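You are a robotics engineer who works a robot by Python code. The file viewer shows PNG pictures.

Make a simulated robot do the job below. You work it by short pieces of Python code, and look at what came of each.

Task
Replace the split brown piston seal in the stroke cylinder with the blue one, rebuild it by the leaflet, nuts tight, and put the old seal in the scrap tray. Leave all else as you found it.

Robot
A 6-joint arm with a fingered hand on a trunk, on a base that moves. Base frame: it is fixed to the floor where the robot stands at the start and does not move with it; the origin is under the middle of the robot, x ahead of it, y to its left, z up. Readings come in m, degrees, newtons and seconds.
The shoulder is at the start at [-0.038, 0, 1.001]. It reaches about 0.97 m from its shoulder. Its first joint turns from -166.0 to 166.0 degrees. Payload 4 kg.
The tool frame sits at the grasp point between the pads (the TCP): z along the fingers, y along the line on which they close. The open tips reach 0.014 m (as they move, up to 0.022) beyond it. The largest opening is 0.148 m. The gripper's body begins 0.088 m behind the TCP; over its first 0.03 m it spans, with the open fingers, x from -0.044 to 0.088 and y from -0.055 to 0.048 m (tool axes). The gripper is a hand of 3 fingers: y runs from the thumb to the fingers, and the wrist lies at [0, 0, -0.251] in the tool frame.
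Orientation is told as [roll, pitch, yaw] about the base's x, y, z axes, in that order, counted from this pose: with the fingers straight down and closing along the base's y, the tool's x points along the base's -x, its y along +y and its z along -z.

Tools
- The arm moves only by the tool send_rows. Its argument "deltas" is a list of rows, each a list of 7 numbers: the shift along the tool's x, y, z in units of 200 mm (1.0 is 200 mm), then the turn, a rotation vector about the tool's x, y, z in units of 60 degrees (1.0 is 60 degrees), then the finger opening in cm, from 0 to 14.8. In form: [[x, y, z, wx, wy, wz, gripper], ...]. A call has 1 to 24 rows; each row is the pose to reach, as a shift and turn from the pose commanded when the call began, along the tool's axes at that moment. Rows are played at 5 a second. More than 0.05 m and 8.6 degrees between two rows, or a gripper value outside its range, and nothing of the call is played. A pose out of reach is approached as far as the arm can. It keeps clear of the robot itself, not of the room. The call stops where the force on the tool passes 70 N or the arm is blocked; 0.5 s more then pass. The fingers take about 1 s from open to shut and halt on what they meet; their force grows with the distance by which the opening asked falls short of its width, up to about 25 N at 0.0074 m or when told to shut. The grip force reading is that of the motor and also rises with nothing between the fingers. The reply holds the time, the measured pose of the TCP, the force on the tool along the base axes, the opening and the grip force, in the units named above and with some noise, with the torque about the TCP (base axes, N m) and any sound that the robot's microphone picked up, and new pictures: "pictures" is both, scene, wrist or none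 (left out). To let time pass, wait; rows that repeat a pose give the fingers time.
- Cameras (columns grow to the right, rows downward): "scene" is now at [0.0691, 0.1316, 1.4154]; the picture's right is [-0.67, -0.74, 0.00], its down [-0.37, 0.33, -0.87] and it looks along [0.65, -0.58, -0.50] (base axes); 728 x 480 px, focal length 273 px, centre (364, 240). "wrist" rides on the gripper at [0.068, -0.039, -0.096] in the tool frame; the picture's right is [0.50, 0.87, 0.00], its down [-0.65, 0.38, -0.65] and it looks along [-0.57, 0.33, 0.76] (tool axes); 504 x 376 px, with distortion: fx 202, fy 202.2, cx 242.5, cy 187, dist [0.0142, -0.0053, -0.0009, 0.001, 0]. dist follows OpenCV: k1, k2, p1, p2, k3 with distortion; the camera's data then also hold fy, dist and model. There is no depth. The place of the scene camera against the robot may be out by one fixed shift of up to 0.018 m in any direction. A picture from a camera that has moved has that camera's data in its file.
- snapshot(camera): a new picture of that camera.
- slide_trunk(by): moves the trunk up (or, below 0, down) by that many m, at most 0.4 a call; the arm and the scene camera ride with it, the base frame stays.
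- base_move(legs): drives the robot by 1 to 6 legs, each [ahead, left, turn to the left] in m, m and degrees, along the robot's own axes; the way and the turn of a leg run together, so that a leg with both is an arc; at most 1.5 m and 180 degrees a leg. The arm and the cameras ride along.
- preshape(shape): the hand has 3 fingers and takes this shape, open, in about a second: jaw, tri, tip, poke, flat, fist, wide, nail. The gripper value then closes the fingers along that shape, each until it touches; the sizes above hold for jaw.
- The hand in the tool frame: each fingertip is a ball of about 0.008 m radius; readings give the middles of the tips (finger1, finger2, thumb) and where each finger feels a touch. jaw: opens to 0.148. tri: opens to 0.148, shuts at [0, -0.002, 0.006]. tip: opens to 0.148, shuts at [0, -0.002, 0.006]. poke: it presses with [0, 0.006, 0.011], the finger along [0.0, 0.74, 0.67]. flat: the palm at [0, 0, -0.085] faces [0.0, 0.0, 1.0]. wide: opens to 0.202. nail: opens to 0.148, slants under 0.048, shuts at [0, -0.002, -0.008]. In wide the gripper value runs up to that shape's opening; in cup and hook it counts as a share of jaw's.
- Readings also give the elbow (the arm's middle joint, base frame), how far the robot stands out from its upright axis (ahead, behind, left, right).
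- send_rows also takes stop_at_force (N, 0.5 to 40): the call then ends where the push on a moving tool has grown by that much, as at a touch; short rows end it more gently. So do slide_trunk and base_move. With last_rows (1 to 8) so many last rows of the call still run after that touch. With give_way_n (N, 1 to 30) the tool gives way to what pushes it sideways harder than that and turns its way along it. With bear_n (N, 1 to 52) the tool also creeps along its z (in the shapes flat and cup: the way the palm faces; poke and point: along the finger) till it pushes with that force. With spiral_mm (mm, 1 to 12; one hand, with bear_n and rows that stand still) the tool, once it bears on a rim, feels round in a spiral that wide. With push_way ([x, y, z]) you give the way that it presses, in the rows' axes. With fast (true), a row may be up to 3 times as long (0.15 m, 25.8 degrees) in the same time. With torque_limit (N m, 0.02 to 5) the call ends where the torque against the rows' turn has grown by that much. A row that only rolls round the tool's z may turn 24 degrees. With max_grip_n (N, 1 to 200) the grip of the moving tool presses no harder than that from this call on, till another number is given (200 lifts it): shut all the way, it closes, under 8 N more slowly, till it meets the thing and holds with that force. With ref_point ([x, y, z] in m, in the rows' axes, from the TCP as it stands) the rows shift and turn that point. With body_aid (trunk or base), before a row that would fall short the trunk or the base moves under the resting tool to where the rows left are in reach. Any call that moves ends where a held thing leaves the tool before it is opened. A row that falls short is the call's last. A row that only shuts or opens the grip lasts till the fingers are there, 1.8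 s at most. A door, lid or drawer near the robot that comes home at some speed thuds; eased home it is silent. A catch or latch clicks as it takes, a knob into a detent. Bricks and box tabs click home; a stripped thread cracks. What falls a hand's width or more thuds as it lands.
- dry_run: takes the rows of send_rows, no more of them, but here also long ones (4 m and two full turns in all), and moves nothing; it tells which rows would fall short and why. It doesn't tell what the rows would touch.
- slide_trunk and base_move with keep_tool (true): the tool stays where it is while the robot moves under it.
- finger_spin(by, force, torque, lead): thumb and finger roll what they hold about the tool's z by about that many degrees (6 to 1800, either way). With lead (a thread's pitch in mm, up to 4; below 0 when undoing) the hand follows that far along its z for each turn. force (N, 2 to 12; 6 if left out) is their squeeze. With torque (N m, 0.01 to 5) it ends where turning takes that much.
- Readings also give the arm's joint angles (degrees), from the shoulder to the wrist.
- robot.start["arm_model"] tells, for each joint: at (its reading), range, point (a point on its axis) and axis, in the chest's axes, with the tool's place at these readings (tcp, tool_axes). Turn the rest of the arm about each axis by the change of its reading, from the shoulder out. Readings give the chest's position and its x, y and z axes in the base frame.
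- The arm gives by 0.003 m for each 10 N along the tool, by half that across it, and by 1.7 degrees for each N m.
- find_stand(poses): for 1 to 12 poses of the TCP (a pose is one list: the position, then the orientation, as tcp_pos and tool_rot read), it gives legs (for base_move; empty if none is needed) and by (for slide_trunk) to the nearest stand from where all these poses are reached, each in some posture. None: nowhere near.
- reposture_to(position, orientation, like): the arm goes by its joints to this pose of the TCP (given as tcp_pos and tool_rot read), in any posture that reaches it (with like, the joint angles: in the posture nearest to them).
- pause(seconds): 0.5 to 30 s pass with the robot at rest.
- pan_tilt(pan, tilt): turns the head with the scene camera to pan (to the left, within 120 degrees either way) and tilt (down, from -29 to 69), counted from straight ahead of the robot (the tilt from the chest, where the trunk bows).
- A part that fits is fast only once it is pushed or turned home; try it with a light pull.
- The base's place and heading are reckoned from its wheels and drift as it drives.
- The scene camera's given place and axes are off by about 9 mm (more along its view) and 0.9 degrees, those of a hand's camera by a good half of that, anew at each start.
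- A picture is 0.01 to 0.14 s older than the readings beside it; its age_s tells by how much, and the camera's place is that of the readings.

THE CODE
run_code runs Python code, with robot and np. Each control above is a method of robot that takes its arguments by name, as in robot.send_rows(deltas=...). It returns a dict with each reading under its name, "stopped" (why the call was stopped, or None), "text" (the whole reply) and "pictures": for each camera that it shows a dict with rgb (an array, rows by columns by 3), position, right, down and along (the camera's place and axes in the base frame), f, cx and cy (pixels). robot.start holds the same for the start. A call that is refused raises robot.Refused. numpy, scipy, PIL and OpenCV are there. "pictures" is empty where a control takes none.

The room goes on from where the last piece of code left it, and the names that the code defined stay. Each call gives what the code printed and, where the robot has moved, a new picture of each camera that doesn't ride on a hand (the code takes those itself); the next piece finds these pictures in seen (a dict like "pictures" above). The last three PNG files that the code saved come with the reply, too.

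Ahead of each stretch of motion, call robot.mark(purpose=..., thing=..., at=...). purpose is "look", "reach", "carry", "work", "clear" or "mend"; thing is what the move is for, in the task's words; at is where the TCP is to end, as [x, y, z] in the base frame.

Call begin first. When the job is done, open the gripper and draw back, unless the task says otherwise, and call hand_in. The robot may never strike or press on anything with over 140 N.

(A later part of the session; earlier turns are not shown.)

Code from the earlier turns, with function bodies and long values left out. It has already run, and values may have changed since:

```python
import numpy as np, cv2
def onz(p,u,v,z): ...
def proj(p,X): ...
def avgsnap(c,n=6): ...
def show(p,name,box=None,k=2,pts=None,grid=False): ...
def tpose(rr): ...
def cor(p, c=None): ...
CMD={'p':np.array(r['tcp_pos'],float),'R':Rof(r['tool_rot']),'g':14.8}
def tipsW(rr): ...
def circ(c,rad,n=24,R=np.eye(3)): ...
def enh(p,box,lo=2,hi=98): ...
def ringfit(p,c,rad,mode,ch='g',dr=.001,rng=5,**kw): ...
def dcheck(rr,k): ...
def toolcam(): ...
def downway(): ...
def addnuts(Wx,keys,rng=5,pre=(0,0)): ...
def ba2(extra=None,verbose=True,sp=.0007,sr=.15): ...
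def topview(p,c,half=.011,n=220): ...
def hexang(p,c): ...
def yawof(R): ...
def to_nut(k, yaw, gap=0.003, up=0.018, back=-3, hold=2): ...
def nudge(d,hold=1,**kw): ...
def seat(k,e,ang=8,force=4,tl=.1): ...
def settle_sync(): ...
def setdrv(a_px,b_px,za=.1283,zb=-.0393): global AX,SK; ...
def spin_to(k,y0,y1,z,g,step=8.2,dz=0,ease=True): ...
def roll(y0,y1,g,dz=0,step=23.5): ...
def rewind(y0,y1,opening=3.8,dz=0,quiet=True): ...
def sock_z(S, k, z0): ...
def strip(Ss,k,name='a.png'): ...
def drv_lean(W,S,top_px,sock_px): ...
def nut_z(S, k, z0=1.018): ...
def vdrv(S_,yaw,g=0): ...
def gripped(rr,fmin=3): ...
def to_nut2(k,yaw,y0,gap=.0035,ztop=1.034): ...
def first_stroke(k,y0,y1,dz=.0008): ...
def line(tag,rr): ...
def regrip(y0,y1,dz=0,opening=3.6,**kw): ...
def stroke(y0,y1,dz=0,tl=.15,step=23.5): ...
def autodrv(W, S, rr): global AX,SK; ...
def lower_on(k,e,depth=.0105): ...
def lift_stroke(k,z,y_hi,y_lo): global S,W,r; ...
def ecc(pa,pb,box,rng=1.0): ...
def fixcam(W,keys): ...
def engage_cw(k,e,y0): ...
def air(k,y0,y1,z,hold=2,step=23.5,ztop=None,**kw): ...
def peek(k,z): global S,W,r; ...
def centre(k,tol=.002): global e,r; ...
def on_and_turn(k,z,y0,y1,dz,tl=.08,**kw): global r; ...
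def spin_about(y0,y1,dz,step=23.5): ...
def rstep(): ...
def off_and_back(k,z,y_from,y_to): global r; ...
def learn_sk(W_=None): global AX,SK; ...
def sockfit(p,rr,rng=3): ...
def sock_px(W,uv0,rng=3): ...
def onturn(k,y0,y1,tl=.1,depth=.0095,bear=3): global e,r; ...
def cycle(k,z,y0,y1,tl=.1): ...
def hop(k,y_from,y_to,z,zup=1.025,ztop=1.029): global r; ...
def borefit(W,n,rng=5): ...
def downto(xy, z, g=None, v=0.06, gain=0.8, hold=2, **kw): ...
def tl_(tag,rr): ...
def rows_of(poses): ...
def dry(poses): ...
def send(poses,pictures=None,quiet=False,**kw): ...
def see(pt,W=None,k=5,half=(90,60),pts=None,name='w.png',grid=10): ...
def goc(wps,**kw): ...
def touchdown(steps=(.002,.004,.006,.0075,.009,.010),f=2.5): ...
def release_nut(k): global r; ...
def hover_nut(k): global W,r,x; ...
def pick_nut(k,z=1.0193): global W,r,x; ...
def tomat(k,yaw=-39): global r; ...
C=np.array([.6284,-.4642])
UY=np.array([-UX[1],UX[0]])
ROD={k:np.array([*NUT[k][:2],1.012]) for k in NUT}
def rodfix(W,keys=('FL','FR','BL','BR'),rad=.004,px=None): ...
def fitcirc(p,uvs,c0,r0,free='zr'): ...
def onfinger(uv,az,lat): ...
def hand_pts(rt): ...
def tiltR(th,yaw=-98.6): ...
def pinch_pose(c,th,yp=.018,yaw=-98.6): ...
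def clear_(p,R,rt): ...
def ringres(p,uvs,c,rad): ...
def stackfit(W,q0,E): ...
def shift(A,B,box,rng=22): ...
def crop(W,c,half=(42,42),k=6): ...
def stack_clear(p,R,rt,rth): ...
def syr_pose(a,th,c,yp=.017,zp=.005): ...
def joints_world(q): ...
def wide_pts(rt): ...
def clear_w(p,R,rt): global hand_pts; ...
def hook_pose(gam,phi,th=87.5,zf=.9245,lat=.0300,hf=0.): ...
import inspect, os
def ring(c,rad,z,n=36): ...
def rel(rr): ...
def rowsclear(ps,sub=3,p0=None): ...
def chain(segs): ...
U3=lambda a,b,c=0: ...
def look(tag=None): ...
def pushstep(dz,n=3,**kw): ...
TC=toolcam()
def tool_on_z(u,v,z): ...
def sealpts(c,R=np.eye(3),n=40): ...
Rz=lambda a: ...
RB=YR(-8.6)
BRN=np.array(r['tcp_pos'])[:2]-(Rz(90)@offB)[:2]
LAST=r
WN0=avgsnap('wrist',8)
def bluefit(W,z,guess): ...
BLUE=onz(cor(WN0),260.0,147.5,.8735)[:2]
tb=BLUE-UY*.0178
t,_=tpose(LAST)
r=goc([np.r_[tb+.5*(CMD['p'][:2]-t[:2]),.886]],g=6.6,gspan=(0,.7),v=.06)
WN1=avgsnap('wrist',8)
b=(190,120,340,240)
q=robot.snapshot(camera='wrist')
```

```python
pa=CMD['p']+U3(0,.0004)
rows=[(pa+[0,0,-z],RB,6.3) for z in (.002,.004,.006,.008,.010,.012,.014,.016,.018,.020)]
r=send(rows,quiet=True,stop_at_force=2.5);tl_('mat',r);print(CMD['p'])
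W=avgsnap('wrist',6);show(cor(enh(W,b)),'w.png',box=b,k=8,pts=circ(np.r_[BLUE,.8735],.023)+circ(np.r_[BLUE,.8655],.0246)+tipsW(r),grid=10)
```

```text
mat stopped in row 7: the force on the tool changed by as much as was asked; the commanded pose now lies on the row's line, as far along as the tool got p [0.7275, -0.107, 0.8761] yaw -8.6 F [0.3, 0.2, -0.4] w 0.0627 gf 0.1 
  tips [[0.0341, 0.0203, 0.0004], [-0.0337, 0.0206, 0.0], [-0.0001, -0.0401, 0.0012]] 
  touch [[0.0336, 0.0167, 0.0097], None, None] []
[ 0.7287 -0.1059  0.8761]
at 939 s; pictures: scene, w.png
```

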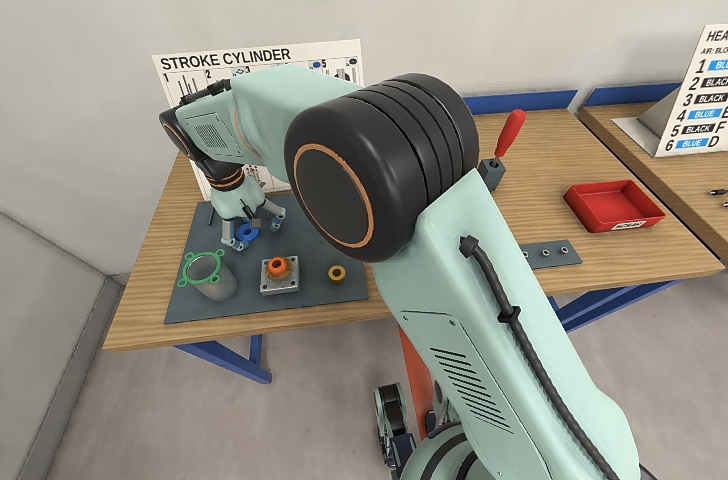

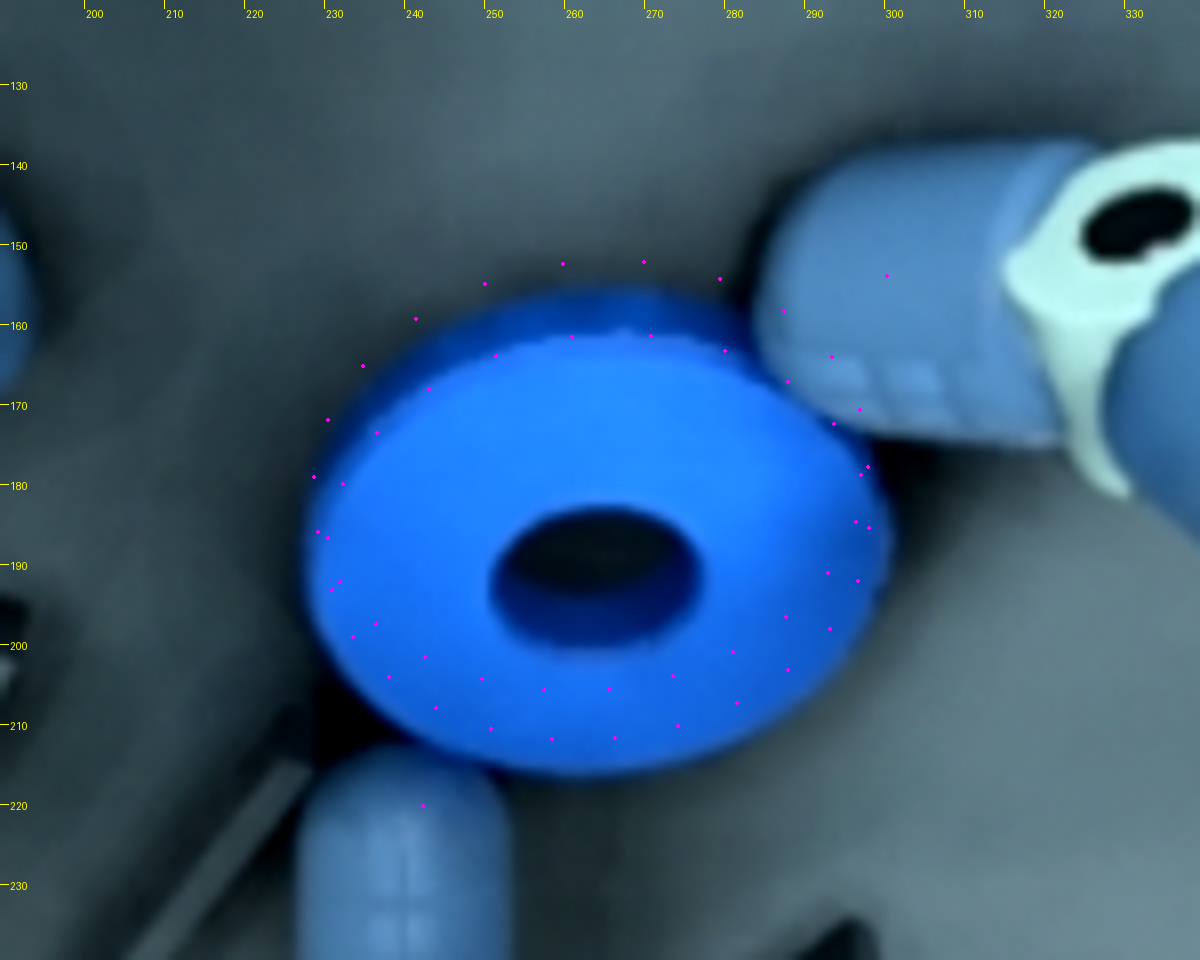

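```python
cT=tool_on_z(263.7,191.8,.0020);print('seal in tool',np.round(cT,4))
pa=CMD['p']+RB@np.array([cT[0],cT[1]-.0180,0])*.7
robot.mark(purpose='reach',thing='new blue seal',at=list(np.round(pa-[0,0,.005],4)))
r=send([(pa+[0,0,-z],RB,g) for z,g in [(.0012,5.95),(.003,5.65),(.005,5.35),(.006,5.0),(.0062,4.6),(.0062,4.6)]],quiet=True,max_grip_n=4);tl_('pinch',r)
W=avgsnap('wrist',6);show(cor(enh(W,b)),'w.png',box=b,k=8,pts=tipsW(r),grid=10)
```

```text
seal in tool [0.0013 0.0183 0.002 ]
pinch None p [0.7264, -0.1073, 0.8741] yaw -8.6 F [1.0, -0.3, 7.4] w 0.0597 gf 4.1 
  tips [[0.0308, 0.0169, -0.0014], [-0.0301, 0.0168, -0.0016], [0.0002, -0.0351, -0.0022]] 
  touch [[0.0263, 0.0168, 0.0047], [-0.0245, 0.0169, 0.004], [0.0023, -0.0337, 0.0084]] []
at 941 s; pictures: scene, w.png
```

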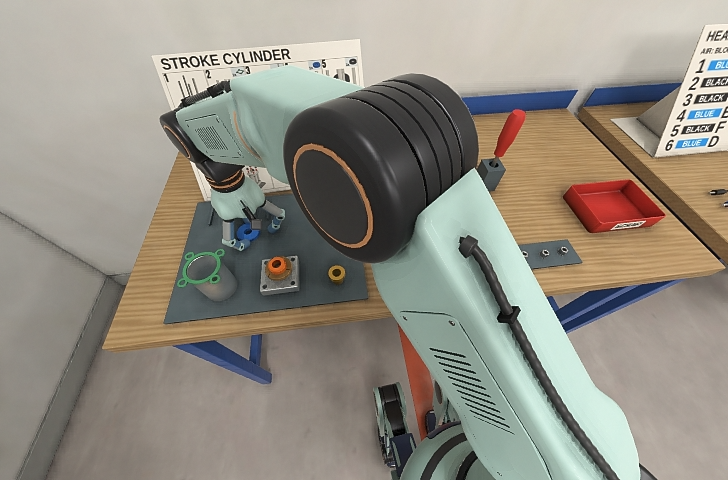

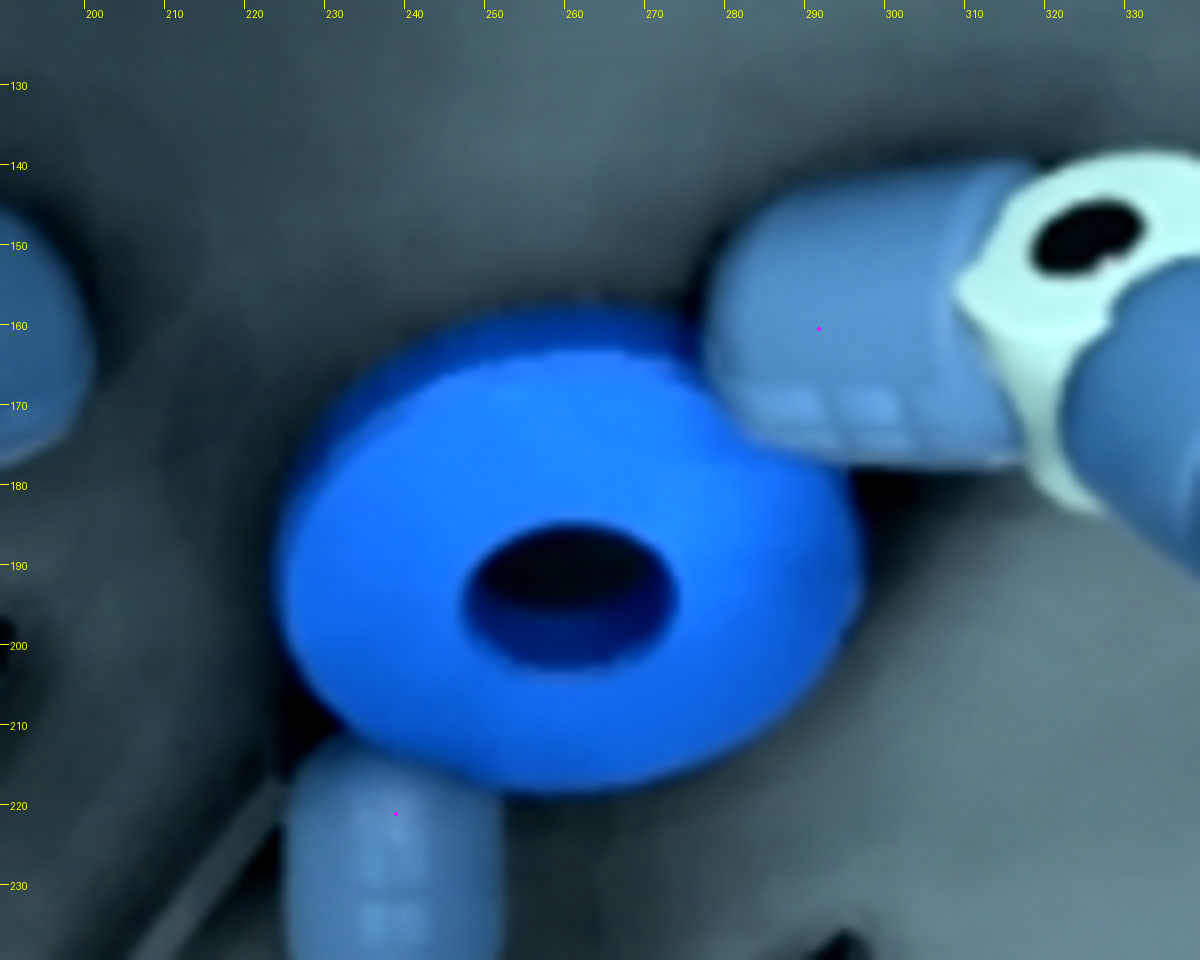

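```python
robot.mark(purpose='carry',thing='new blue seal',at=[*np.round(C-UY*.017,4),.952])
pa=CMD['p'].copy()
r=send([(pa+[0,0,z],RB,4.6) for z in (.002,.004,.007,.012,.018,.02,.02)],quiet=True);tl_('lift',r)
W=avgsnap('wrist',6);show(cor(enh(W,b)),'w.png',box=b,k=8,pts=tipsW(r),grid=10)
```

```text
lift stopped in row 4: the held thing left the tool; the commanded pose is now the measured one p [0.7276, -0.1065, 0.8747] yaw -8.6 F [-0.5, 0.2, -0.1] w 0.058 gf 4.1 
  tips [[0.0304, 0.0173, -0.0017], [-0.0293, 0.0162, -0.002], [-0.0002, -0.0346, -0.0031]] 
  touch [[0.0233, 0.017, -0.0002], [-0.0245, 0.0151, 0.0001], None] []
at 943 s; pictures: scene, w.png
```

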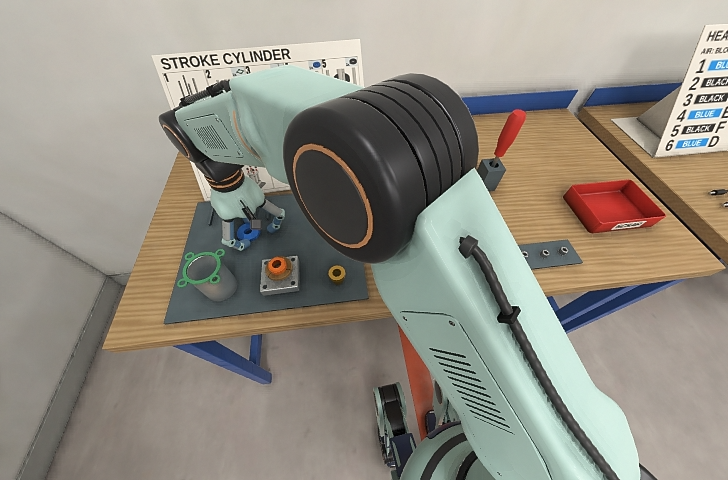

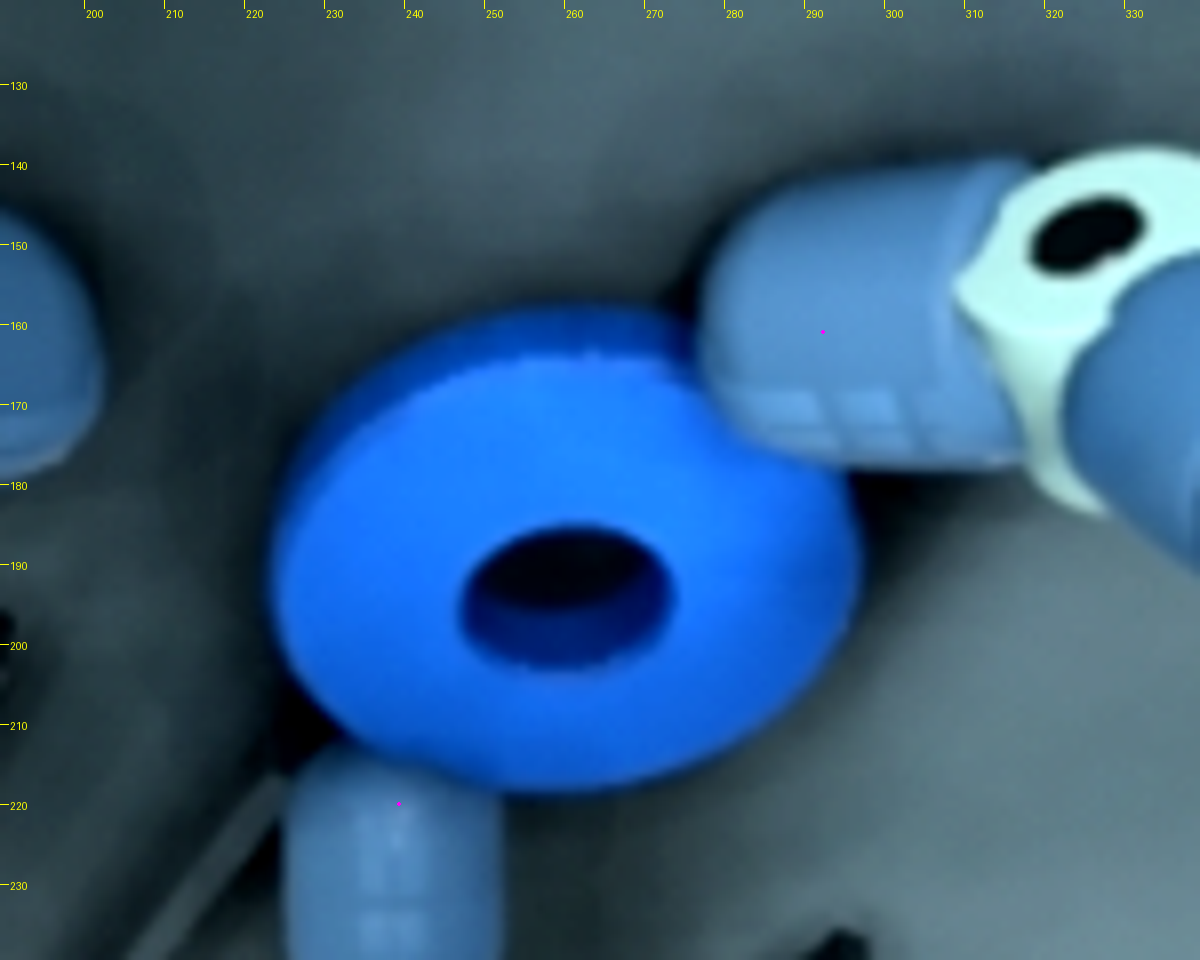

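```python
CMD['R']=RB;pa=CMD['p'].copy()
r=send([(pa+[0,0,z],RB,4.6) for z in (.002,.005,.009,.013,.015,.015)],quiet=True);tl_('lift',r)
WN2=W=avgsnap('wrist',6);show(cor(enh(W,b)),'w.png',box=b,k=8,pts=tipsW(r),grid=10)
```

```text
lift None p [0.7279, -0.1057, 0.8891] yaw -8.6 F [0.0, -0.5, 0.3] w 0.0574 gf 4.4 
  tips [[0.0313, 0.0161, -0.0018], [-0.0293, 0.0162, -0.002], [-0.0002, -0.0346, -0.0031]] 
  touch [[0.0235, 0.0158, 0.0004], [-0.0243, 0.0145, 0.0003], None] []
at 948 s; pictures: scene, w.png
```

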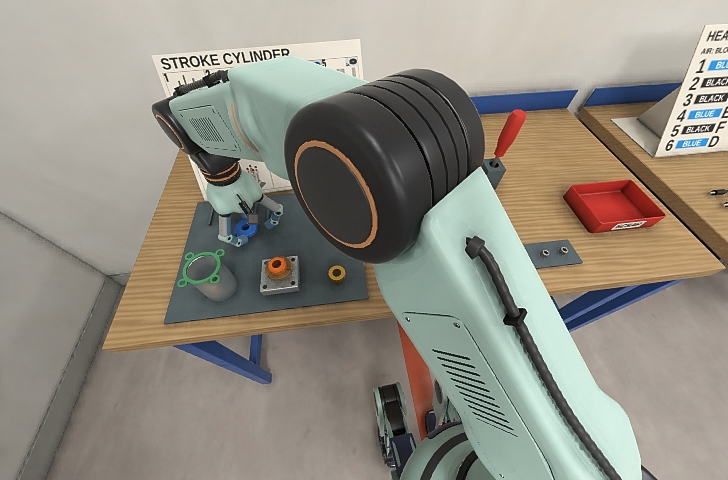

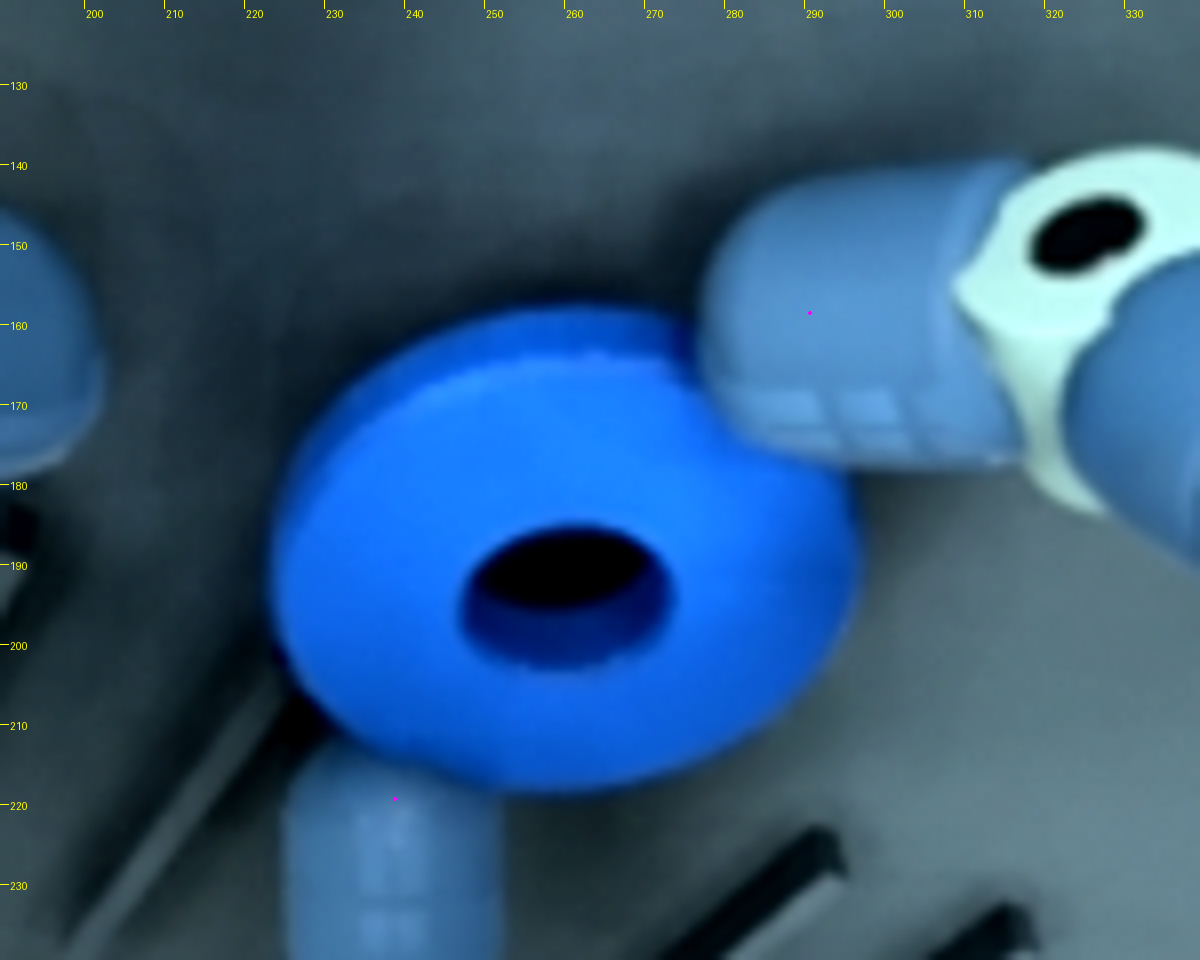

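```python
cT=tool_on_z(259.8,194.3,-.0002);print(np.round(cT,4))
tx=C-(RB@cT)[:2];pa=CMD['p'].copy()
r=goc([np.r_[pa[:2],1.0]+U3(-.01,-.01),np.r_[tx,1.075]+U3(.01,.05),np.r_[tx,1.07],np.r_[tx,1.048]],v=.16,blend=[.06,.03,.015]);tl_('over',r);print(np.array(r['tcp_pos'])[:2]-tx)
WN3=W=avgsnap('wrist',8)
pts=circ(np.r_[C,1.032],.006,12)+[[*ROD[k][:2],1.012] for k in ROD]+circ(np.r_[C,.928],.0225)
b=(180,70,340,240);show(cor(enh(W,b)),'w.png',box=b,k=7,pts=pts,grid=10)
```

```text
[-0.0003  0.0161 -0.0002]
over None p [0.6252, -0.4797, 1.0473] yaw -8.6 F [-0.6, 0.3, 0.5] w 0.0574 gf 3.8 
  tips [[0.0311, 0.0158, -0.0025], [-0.0293, 0.0162, -0.002], [-0.0002, -0.0346, -0.0031]] 
  touch [[0.0237, 0.0168, -0.0001], [-0.0247, 0.0163, 0.0003], None] []
[-0.0005  0.0003]
at 956 s; pictures: scene, w.png
```

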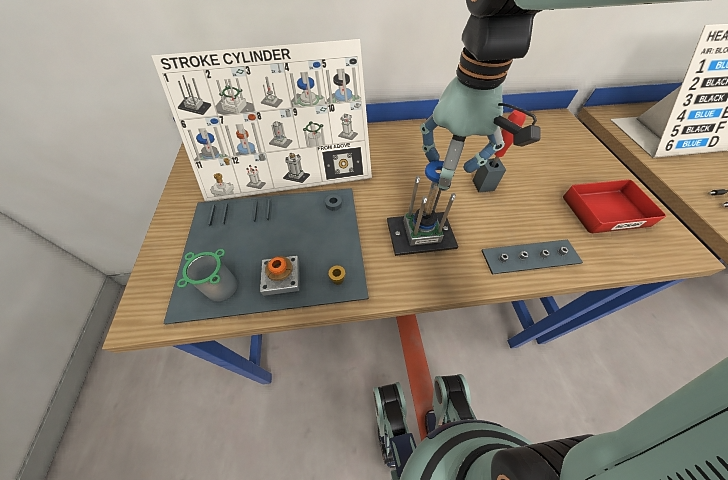

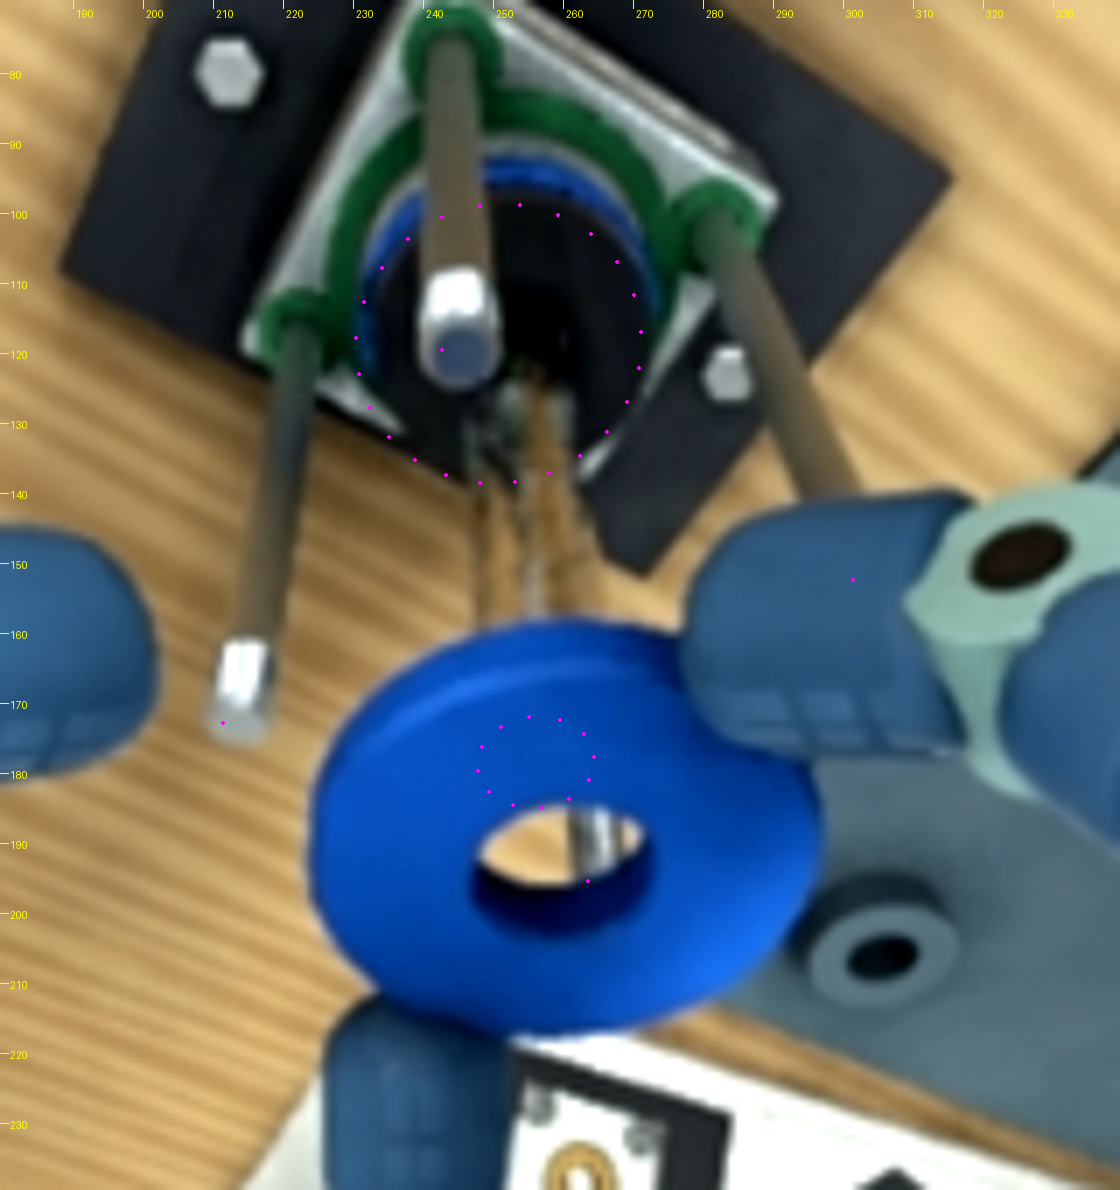

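```python
def rod_in_tool(px,rr=None):
    t,Rm=tpose(rr or LAST);Rm=CMD['R'];out=[]
    for k,(u,v) in px.items():
        X=tool_on_z(u,v,t[2]-1.012);out.append(X[:2]-(Rm.T@np.r_[ROD[k][:2]-C,0])[:2])
    print(np.round(np.array(out)*1e3,1).tolist());return np.mean(out,0)
cr=rod_in_tool({'FR':(245.2,120.2),'BR':(213.7,172.8)})
zt=LAST['tcp_pos'][2]
for z in (.95,.98,1.0,1.02): print(z,np.round(proj(TC,[*cr,zt-z])[0],1))
cT=tool_on_z(259.6,194.6,0.0);print('rod',np.round(cr,4),'bore',np.round(cT,4))
im=WN3['rgb'].astype(int)
for v in (142,148,154): print(v,[int(x) for x in im[v,242:270].sum(1)//3])
```

```text
[[0.1, 16.0], [0.7, 16.0]]
0.95 [253.2 128.8]
0.98 [254.8 143.3]
1.0 [256.1 155.1]
1.02 [257.6 169.1]
rod [0.0004 0.016 ] bore [-0.0007  0.0162  0.    ]
142 [69, 68, 67, 67, 68, 62, 51, 58, 75, 81, 73, 71, 78, 79, 78, 74, 75, 80, 86, 84, 72, 56, 49, 48, 50, 50, 52, 53]
148 [77, 81, 85, 90, 89, 79, 70, 69, 81, 93, 96, 89, 80, 79, 83, 82, 80, 79, 80, 85, 83, 83, 86, 73, 52, 48, 51, 51]
154 [104, 104, 103, 101, 97, 87, 77, 77, 84, 91, 95, 92, 93, 99, 105, 97, 85, 78, 77, 81, 87, 91, 93, 99, 107, 115, 118, 118]
at 956 s; pictures: none, as the robot has not moved
```

```python
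pa=CMD['p']+RB@np.array([.0007,0,0])
r=send([(pa+[0,0,-z],RB,4.6) for z in (.002,.004,.006,.008,.010,.012,.015,.018,.022)],quiet=True,stop_at_force=1.5);tl_('on',r)
W=avgsnap('wrist',6);b=(200,130,320,235);show(cor(enh(W,b)),'w.png',box=b,k=9,grid=10)
```

```text
on None p [0.6247, -0.4808, 1.026] yaw -8.6 F [-0.3, 0.1, -0.1] w 0.0574 gf 3.9 
  tips [[0.0311, 0.0158, -0.0025], [-0.0307, 0.0173, -0.0024], [-0.0002, -0.0346, -0.0031]] 
  touch [[0.0246, 0.0171, 0.0004], [-0.0239, 0.0158, -0.0001], None] []
at 962 s; pictures: scene, w.png
```

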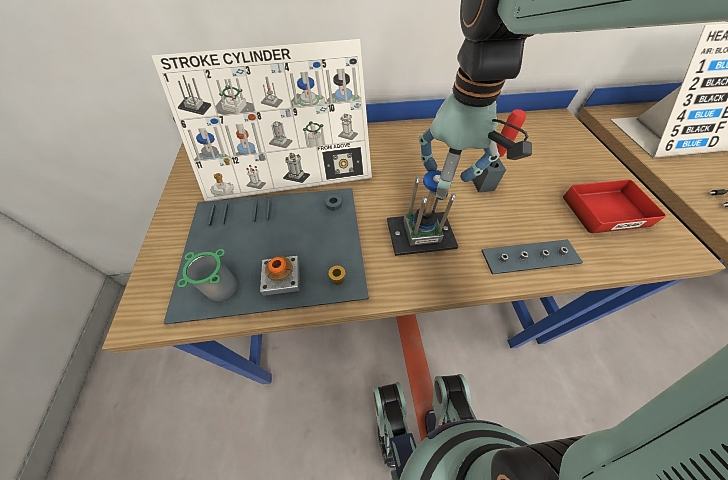

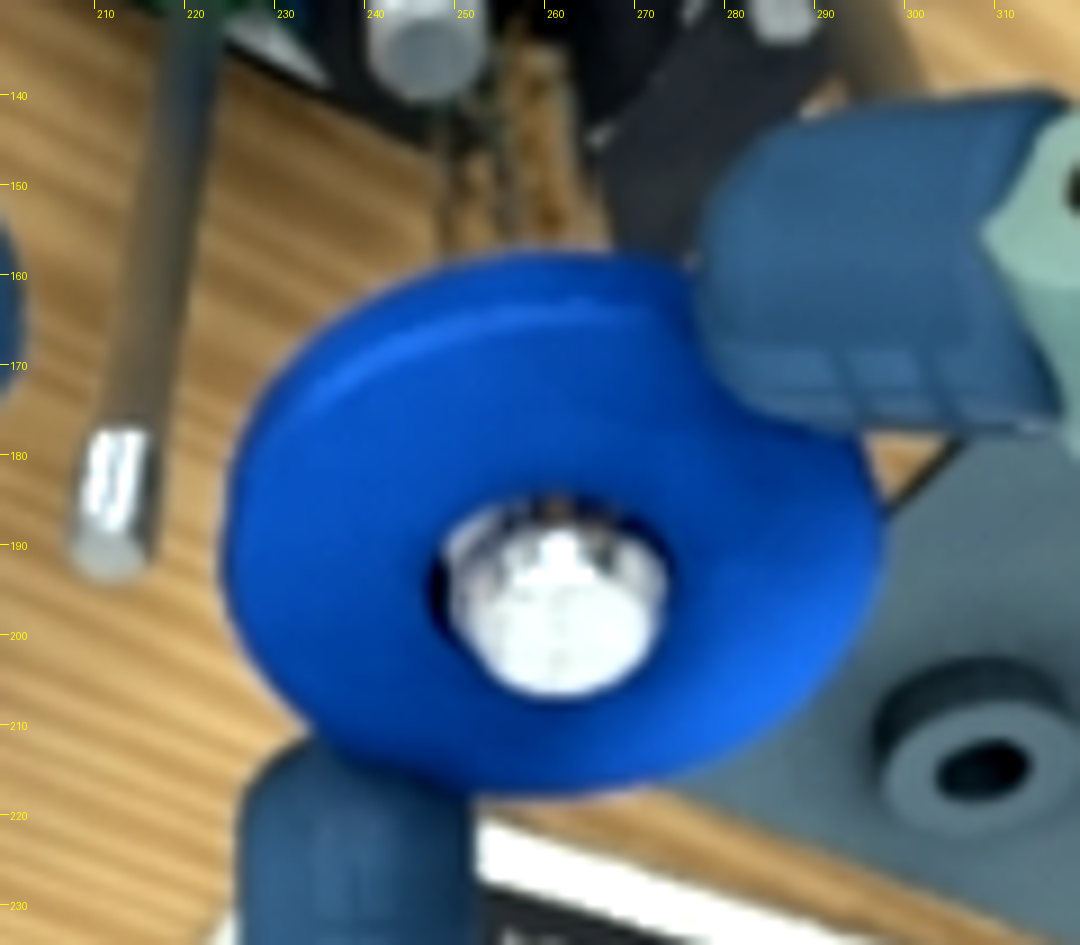

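```python
pa=CMD['p'].copy();n=16
r=send([(pa+[0,0,(.951-pa[2])*i/n],RB,4.6) for i in range(1,n+1)],quiet=True,stop_at_force=2);tl_('down',r)
W=avgsnap('wrist',6);b=(180,110,340,250);show(cor(enh(W,b)),'w.png',box=b,k=7,grid=10)
```

```text
down None p [0.6259, -0.4793, 0.9506] yaw -8.6 F [0.1, 0.0, -1.0] w 0.0475 gf 0.0 
  tips [[0.0272, 0.0156, -0.0085], [-0.0266, 0.0153, -0.0084], [0.0003, -0.0313, -0.0083]] 
  touch None []
at 968 s; pictures: scene, w.png
```

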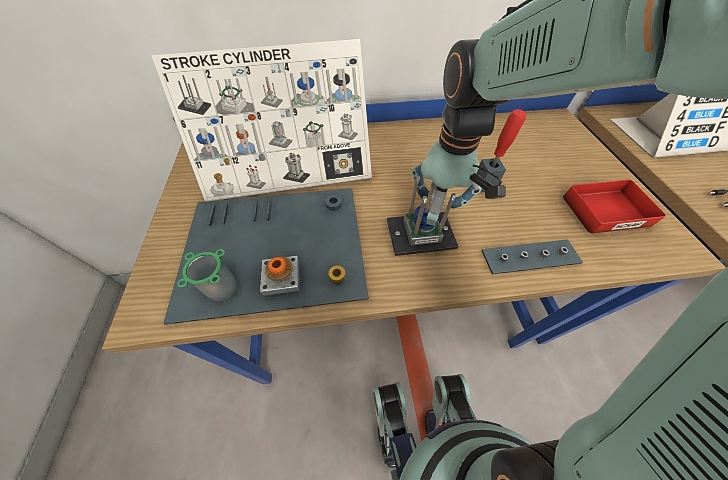

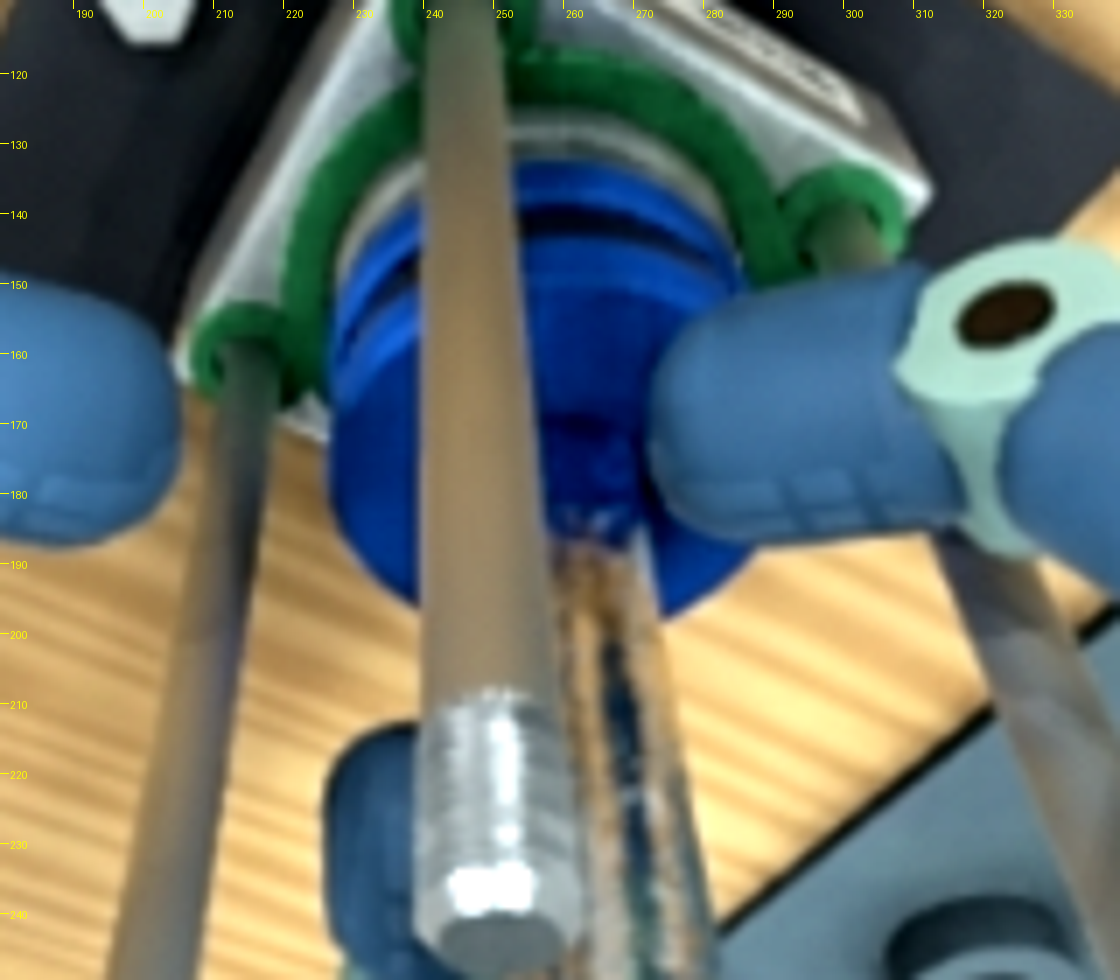

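```python
print([l for l in LAST['text'].split('\n') if 'heard' in l],BRN)
RNG=BRN.copy();tr=RNG-UY*.0132
robot.mark(purpose='reach',thing='red ring',at=[*np.round(tr,4),.917])
pa=CMD['p'].copy()
r=goc([np.r_[pa[:2],1.07],np.r_[tr,1.04],np.r_[tr,.94]],v=.16,blend=[.025,.06],g=4.6);tl_('hover',r);print(np.array(r['tcp_pos'])[:2]-tr)
WR4=W=avgsnap('wrist',8);b=(190,110,330,230)
show(cor(enh(W,b)),'w.png',box=b,k=9,pts=circ(np.r_[RNG,.926],.0088,12)+circ(np.r_[RNG,.924],.0165)+circ(np.r_[RNG,.914],.0246),grid=10)
S=avgsnap('scene',8);show(S,'s.png',box=(380,160,480,260),k=9)
```

```text
[] [ 0.5956 -0.153 ]
hover None p [0.5924, -0.1654, 0.9388] yaw -8.6 F [-0.2, 0.2, -0.6] w 0.0475 gf 0.0 
  tips [[0.0272, 0.0156, -0.0085], [-0.0266, 0.0153, -0.0084], [0.0003, -0.0313, -0.0083]] 
  touch None []
[-0.0012  0.0007]
at 972 s; pictures: scene, w.png, s.png
```

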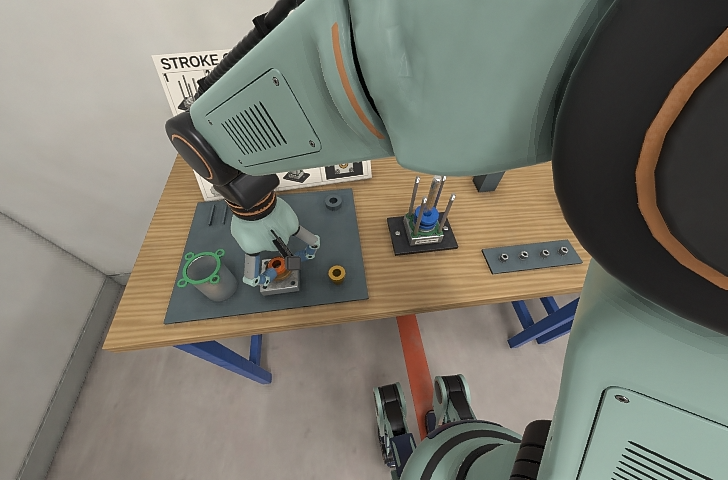

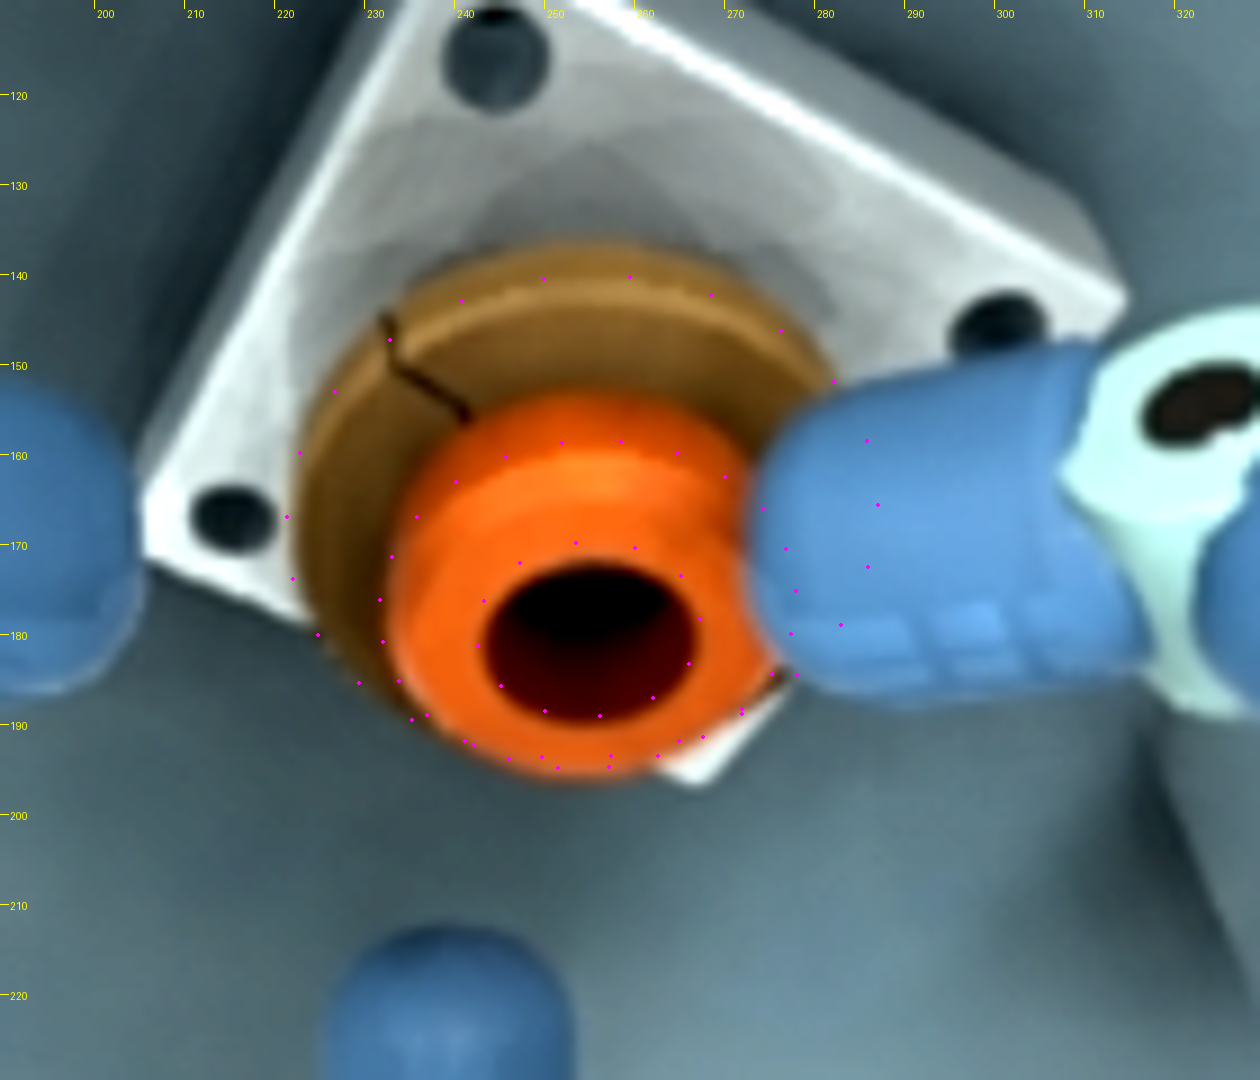

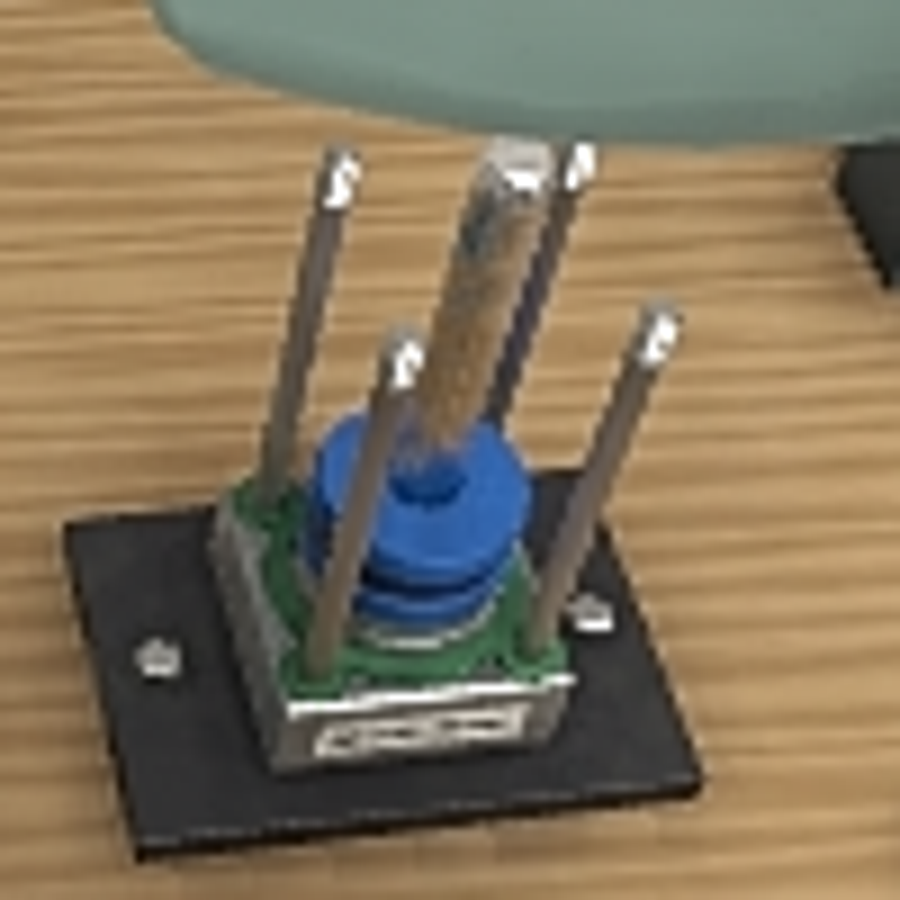

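```python
cT=tool_on_z(255.0,180.9,r['tcp_pos'][2]-.9262);print(np.round(cT,4))
pa=CMD['p']+RB@np.array([cT[0],cT[1]-.0128,0])*.7
rows=[(np.r_[pa[:2],z],RB,4.4) for z in (.935,.930,.925,.922,.920,.918,.9165,.915,.9135,.912)]
r=send(rows,quiet=True,stop_at_force=1.5);tl_('down',r);print(CMD['p'])
W=avgsnap('wrist',6);b=(190,130,330,240);show(cor(enh(W,b)),'w.png',box=b,k=9,pts=tipsW(r),grid=10)
```

```text
[-0.0007  0.0134  0.0126]
down stopped in row 9: the force on the tool changed by as much as was asked; the commanded pose now lies on the row's line, as far along as the tool got p [0.594, -0.1652, 0.9162] yaw -8.6 F [-0.3, -0.5, 0.9] w 0.0429 gf 0.1 
  tips [[0.0259, 0.0151, -0.0078], [-0.0256, 0.0154, -0.0078], [0.0, -0.0305, -0.0076]] 
  touch [[0.0205, 0.0141, -0.0002], None, None] []
[ 0.5941 -0.1657  0.9162]
at 974 s; pictures: scene, w.png
```

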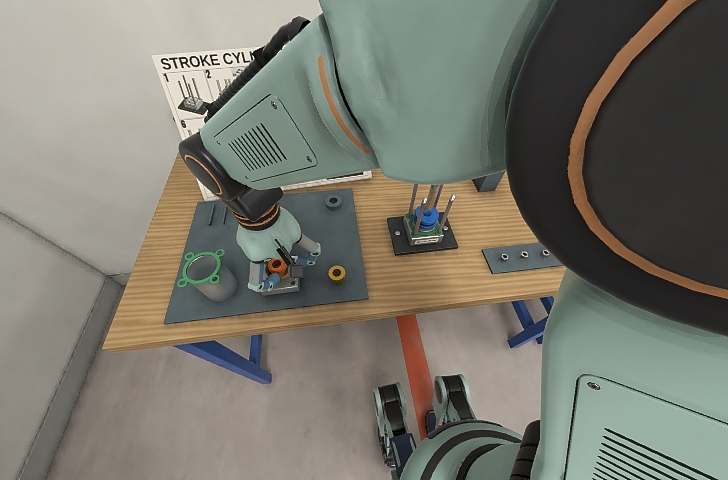

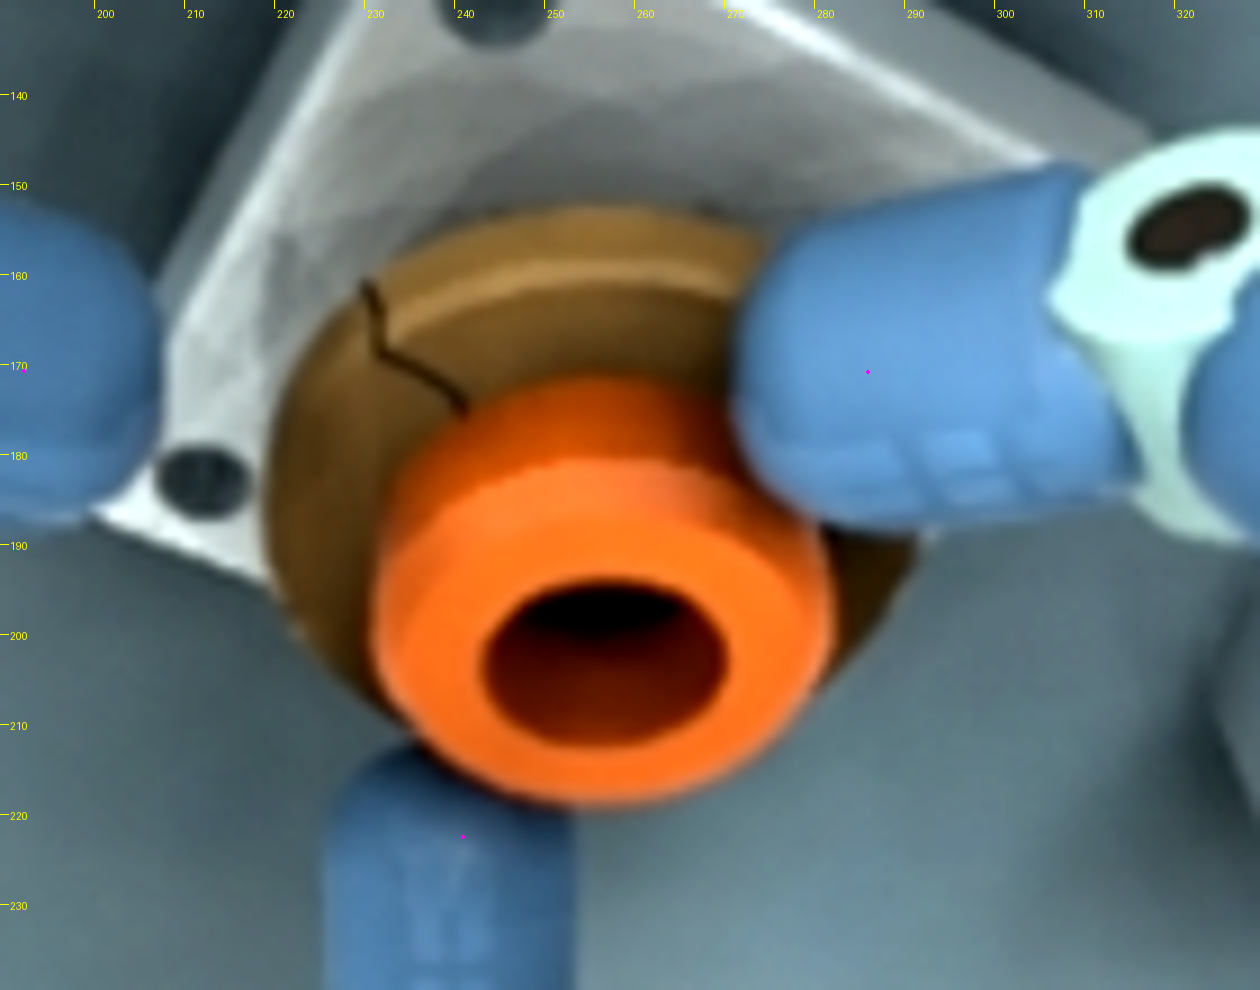

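```python
pa=CMD['p']+[0,0,.0005]
r=send([(pa,RB,g) for g in (3.8,3.2,2.4,2.4)],quiet=True,max_grip_n=4);tl_('pinch',r)
robot.mark(purpose='carry',thing='red ring',at=[*np.round(C-UY*.013,4),.951])
r=send([(pa+[0,0,z],RB,2.4) for z in (.002,.005,.010,.015,.016)],quiet=True);tl_('lift',r)
WR5=W=avgsnap('wrist',6);show(cor(enh(W,b)),'w.png',box=b,k=9,pts=tipsW(r),grid=10)
```

```text
pinch None p [0.5929, -0.1657, 0.9169] yaw -8.6 F [0.05, -0.04, -0.11] w 0.0335 gf 3.8 
  tips [[0.0208, 0.0107, -0.0092], [-0.0209, 0.0111, -0.0087], [0.0001, -0.0232, -0.0088]] 
  touch [[0.0156, 0.0126, -0.006], [-0.0147, 0.0108, -0.007], None] []
lift None p [0.5928, -0.1674, 0.933] yaw -8.6 F [-0.4, 0.9, 0.1] w 0.0335 gf 3.7 
  tips [[0.0208, 0.0107, -0.0092], [-0.0209, 0.0111, -0.0087], [0.0001, -0.0232, -0.0088]] 
  touch [[0.0154, 0.0117, -0.007], [-0.015, 0.0108, -0.0063], None] []
at 984 s; pictures: scene, w.png
```

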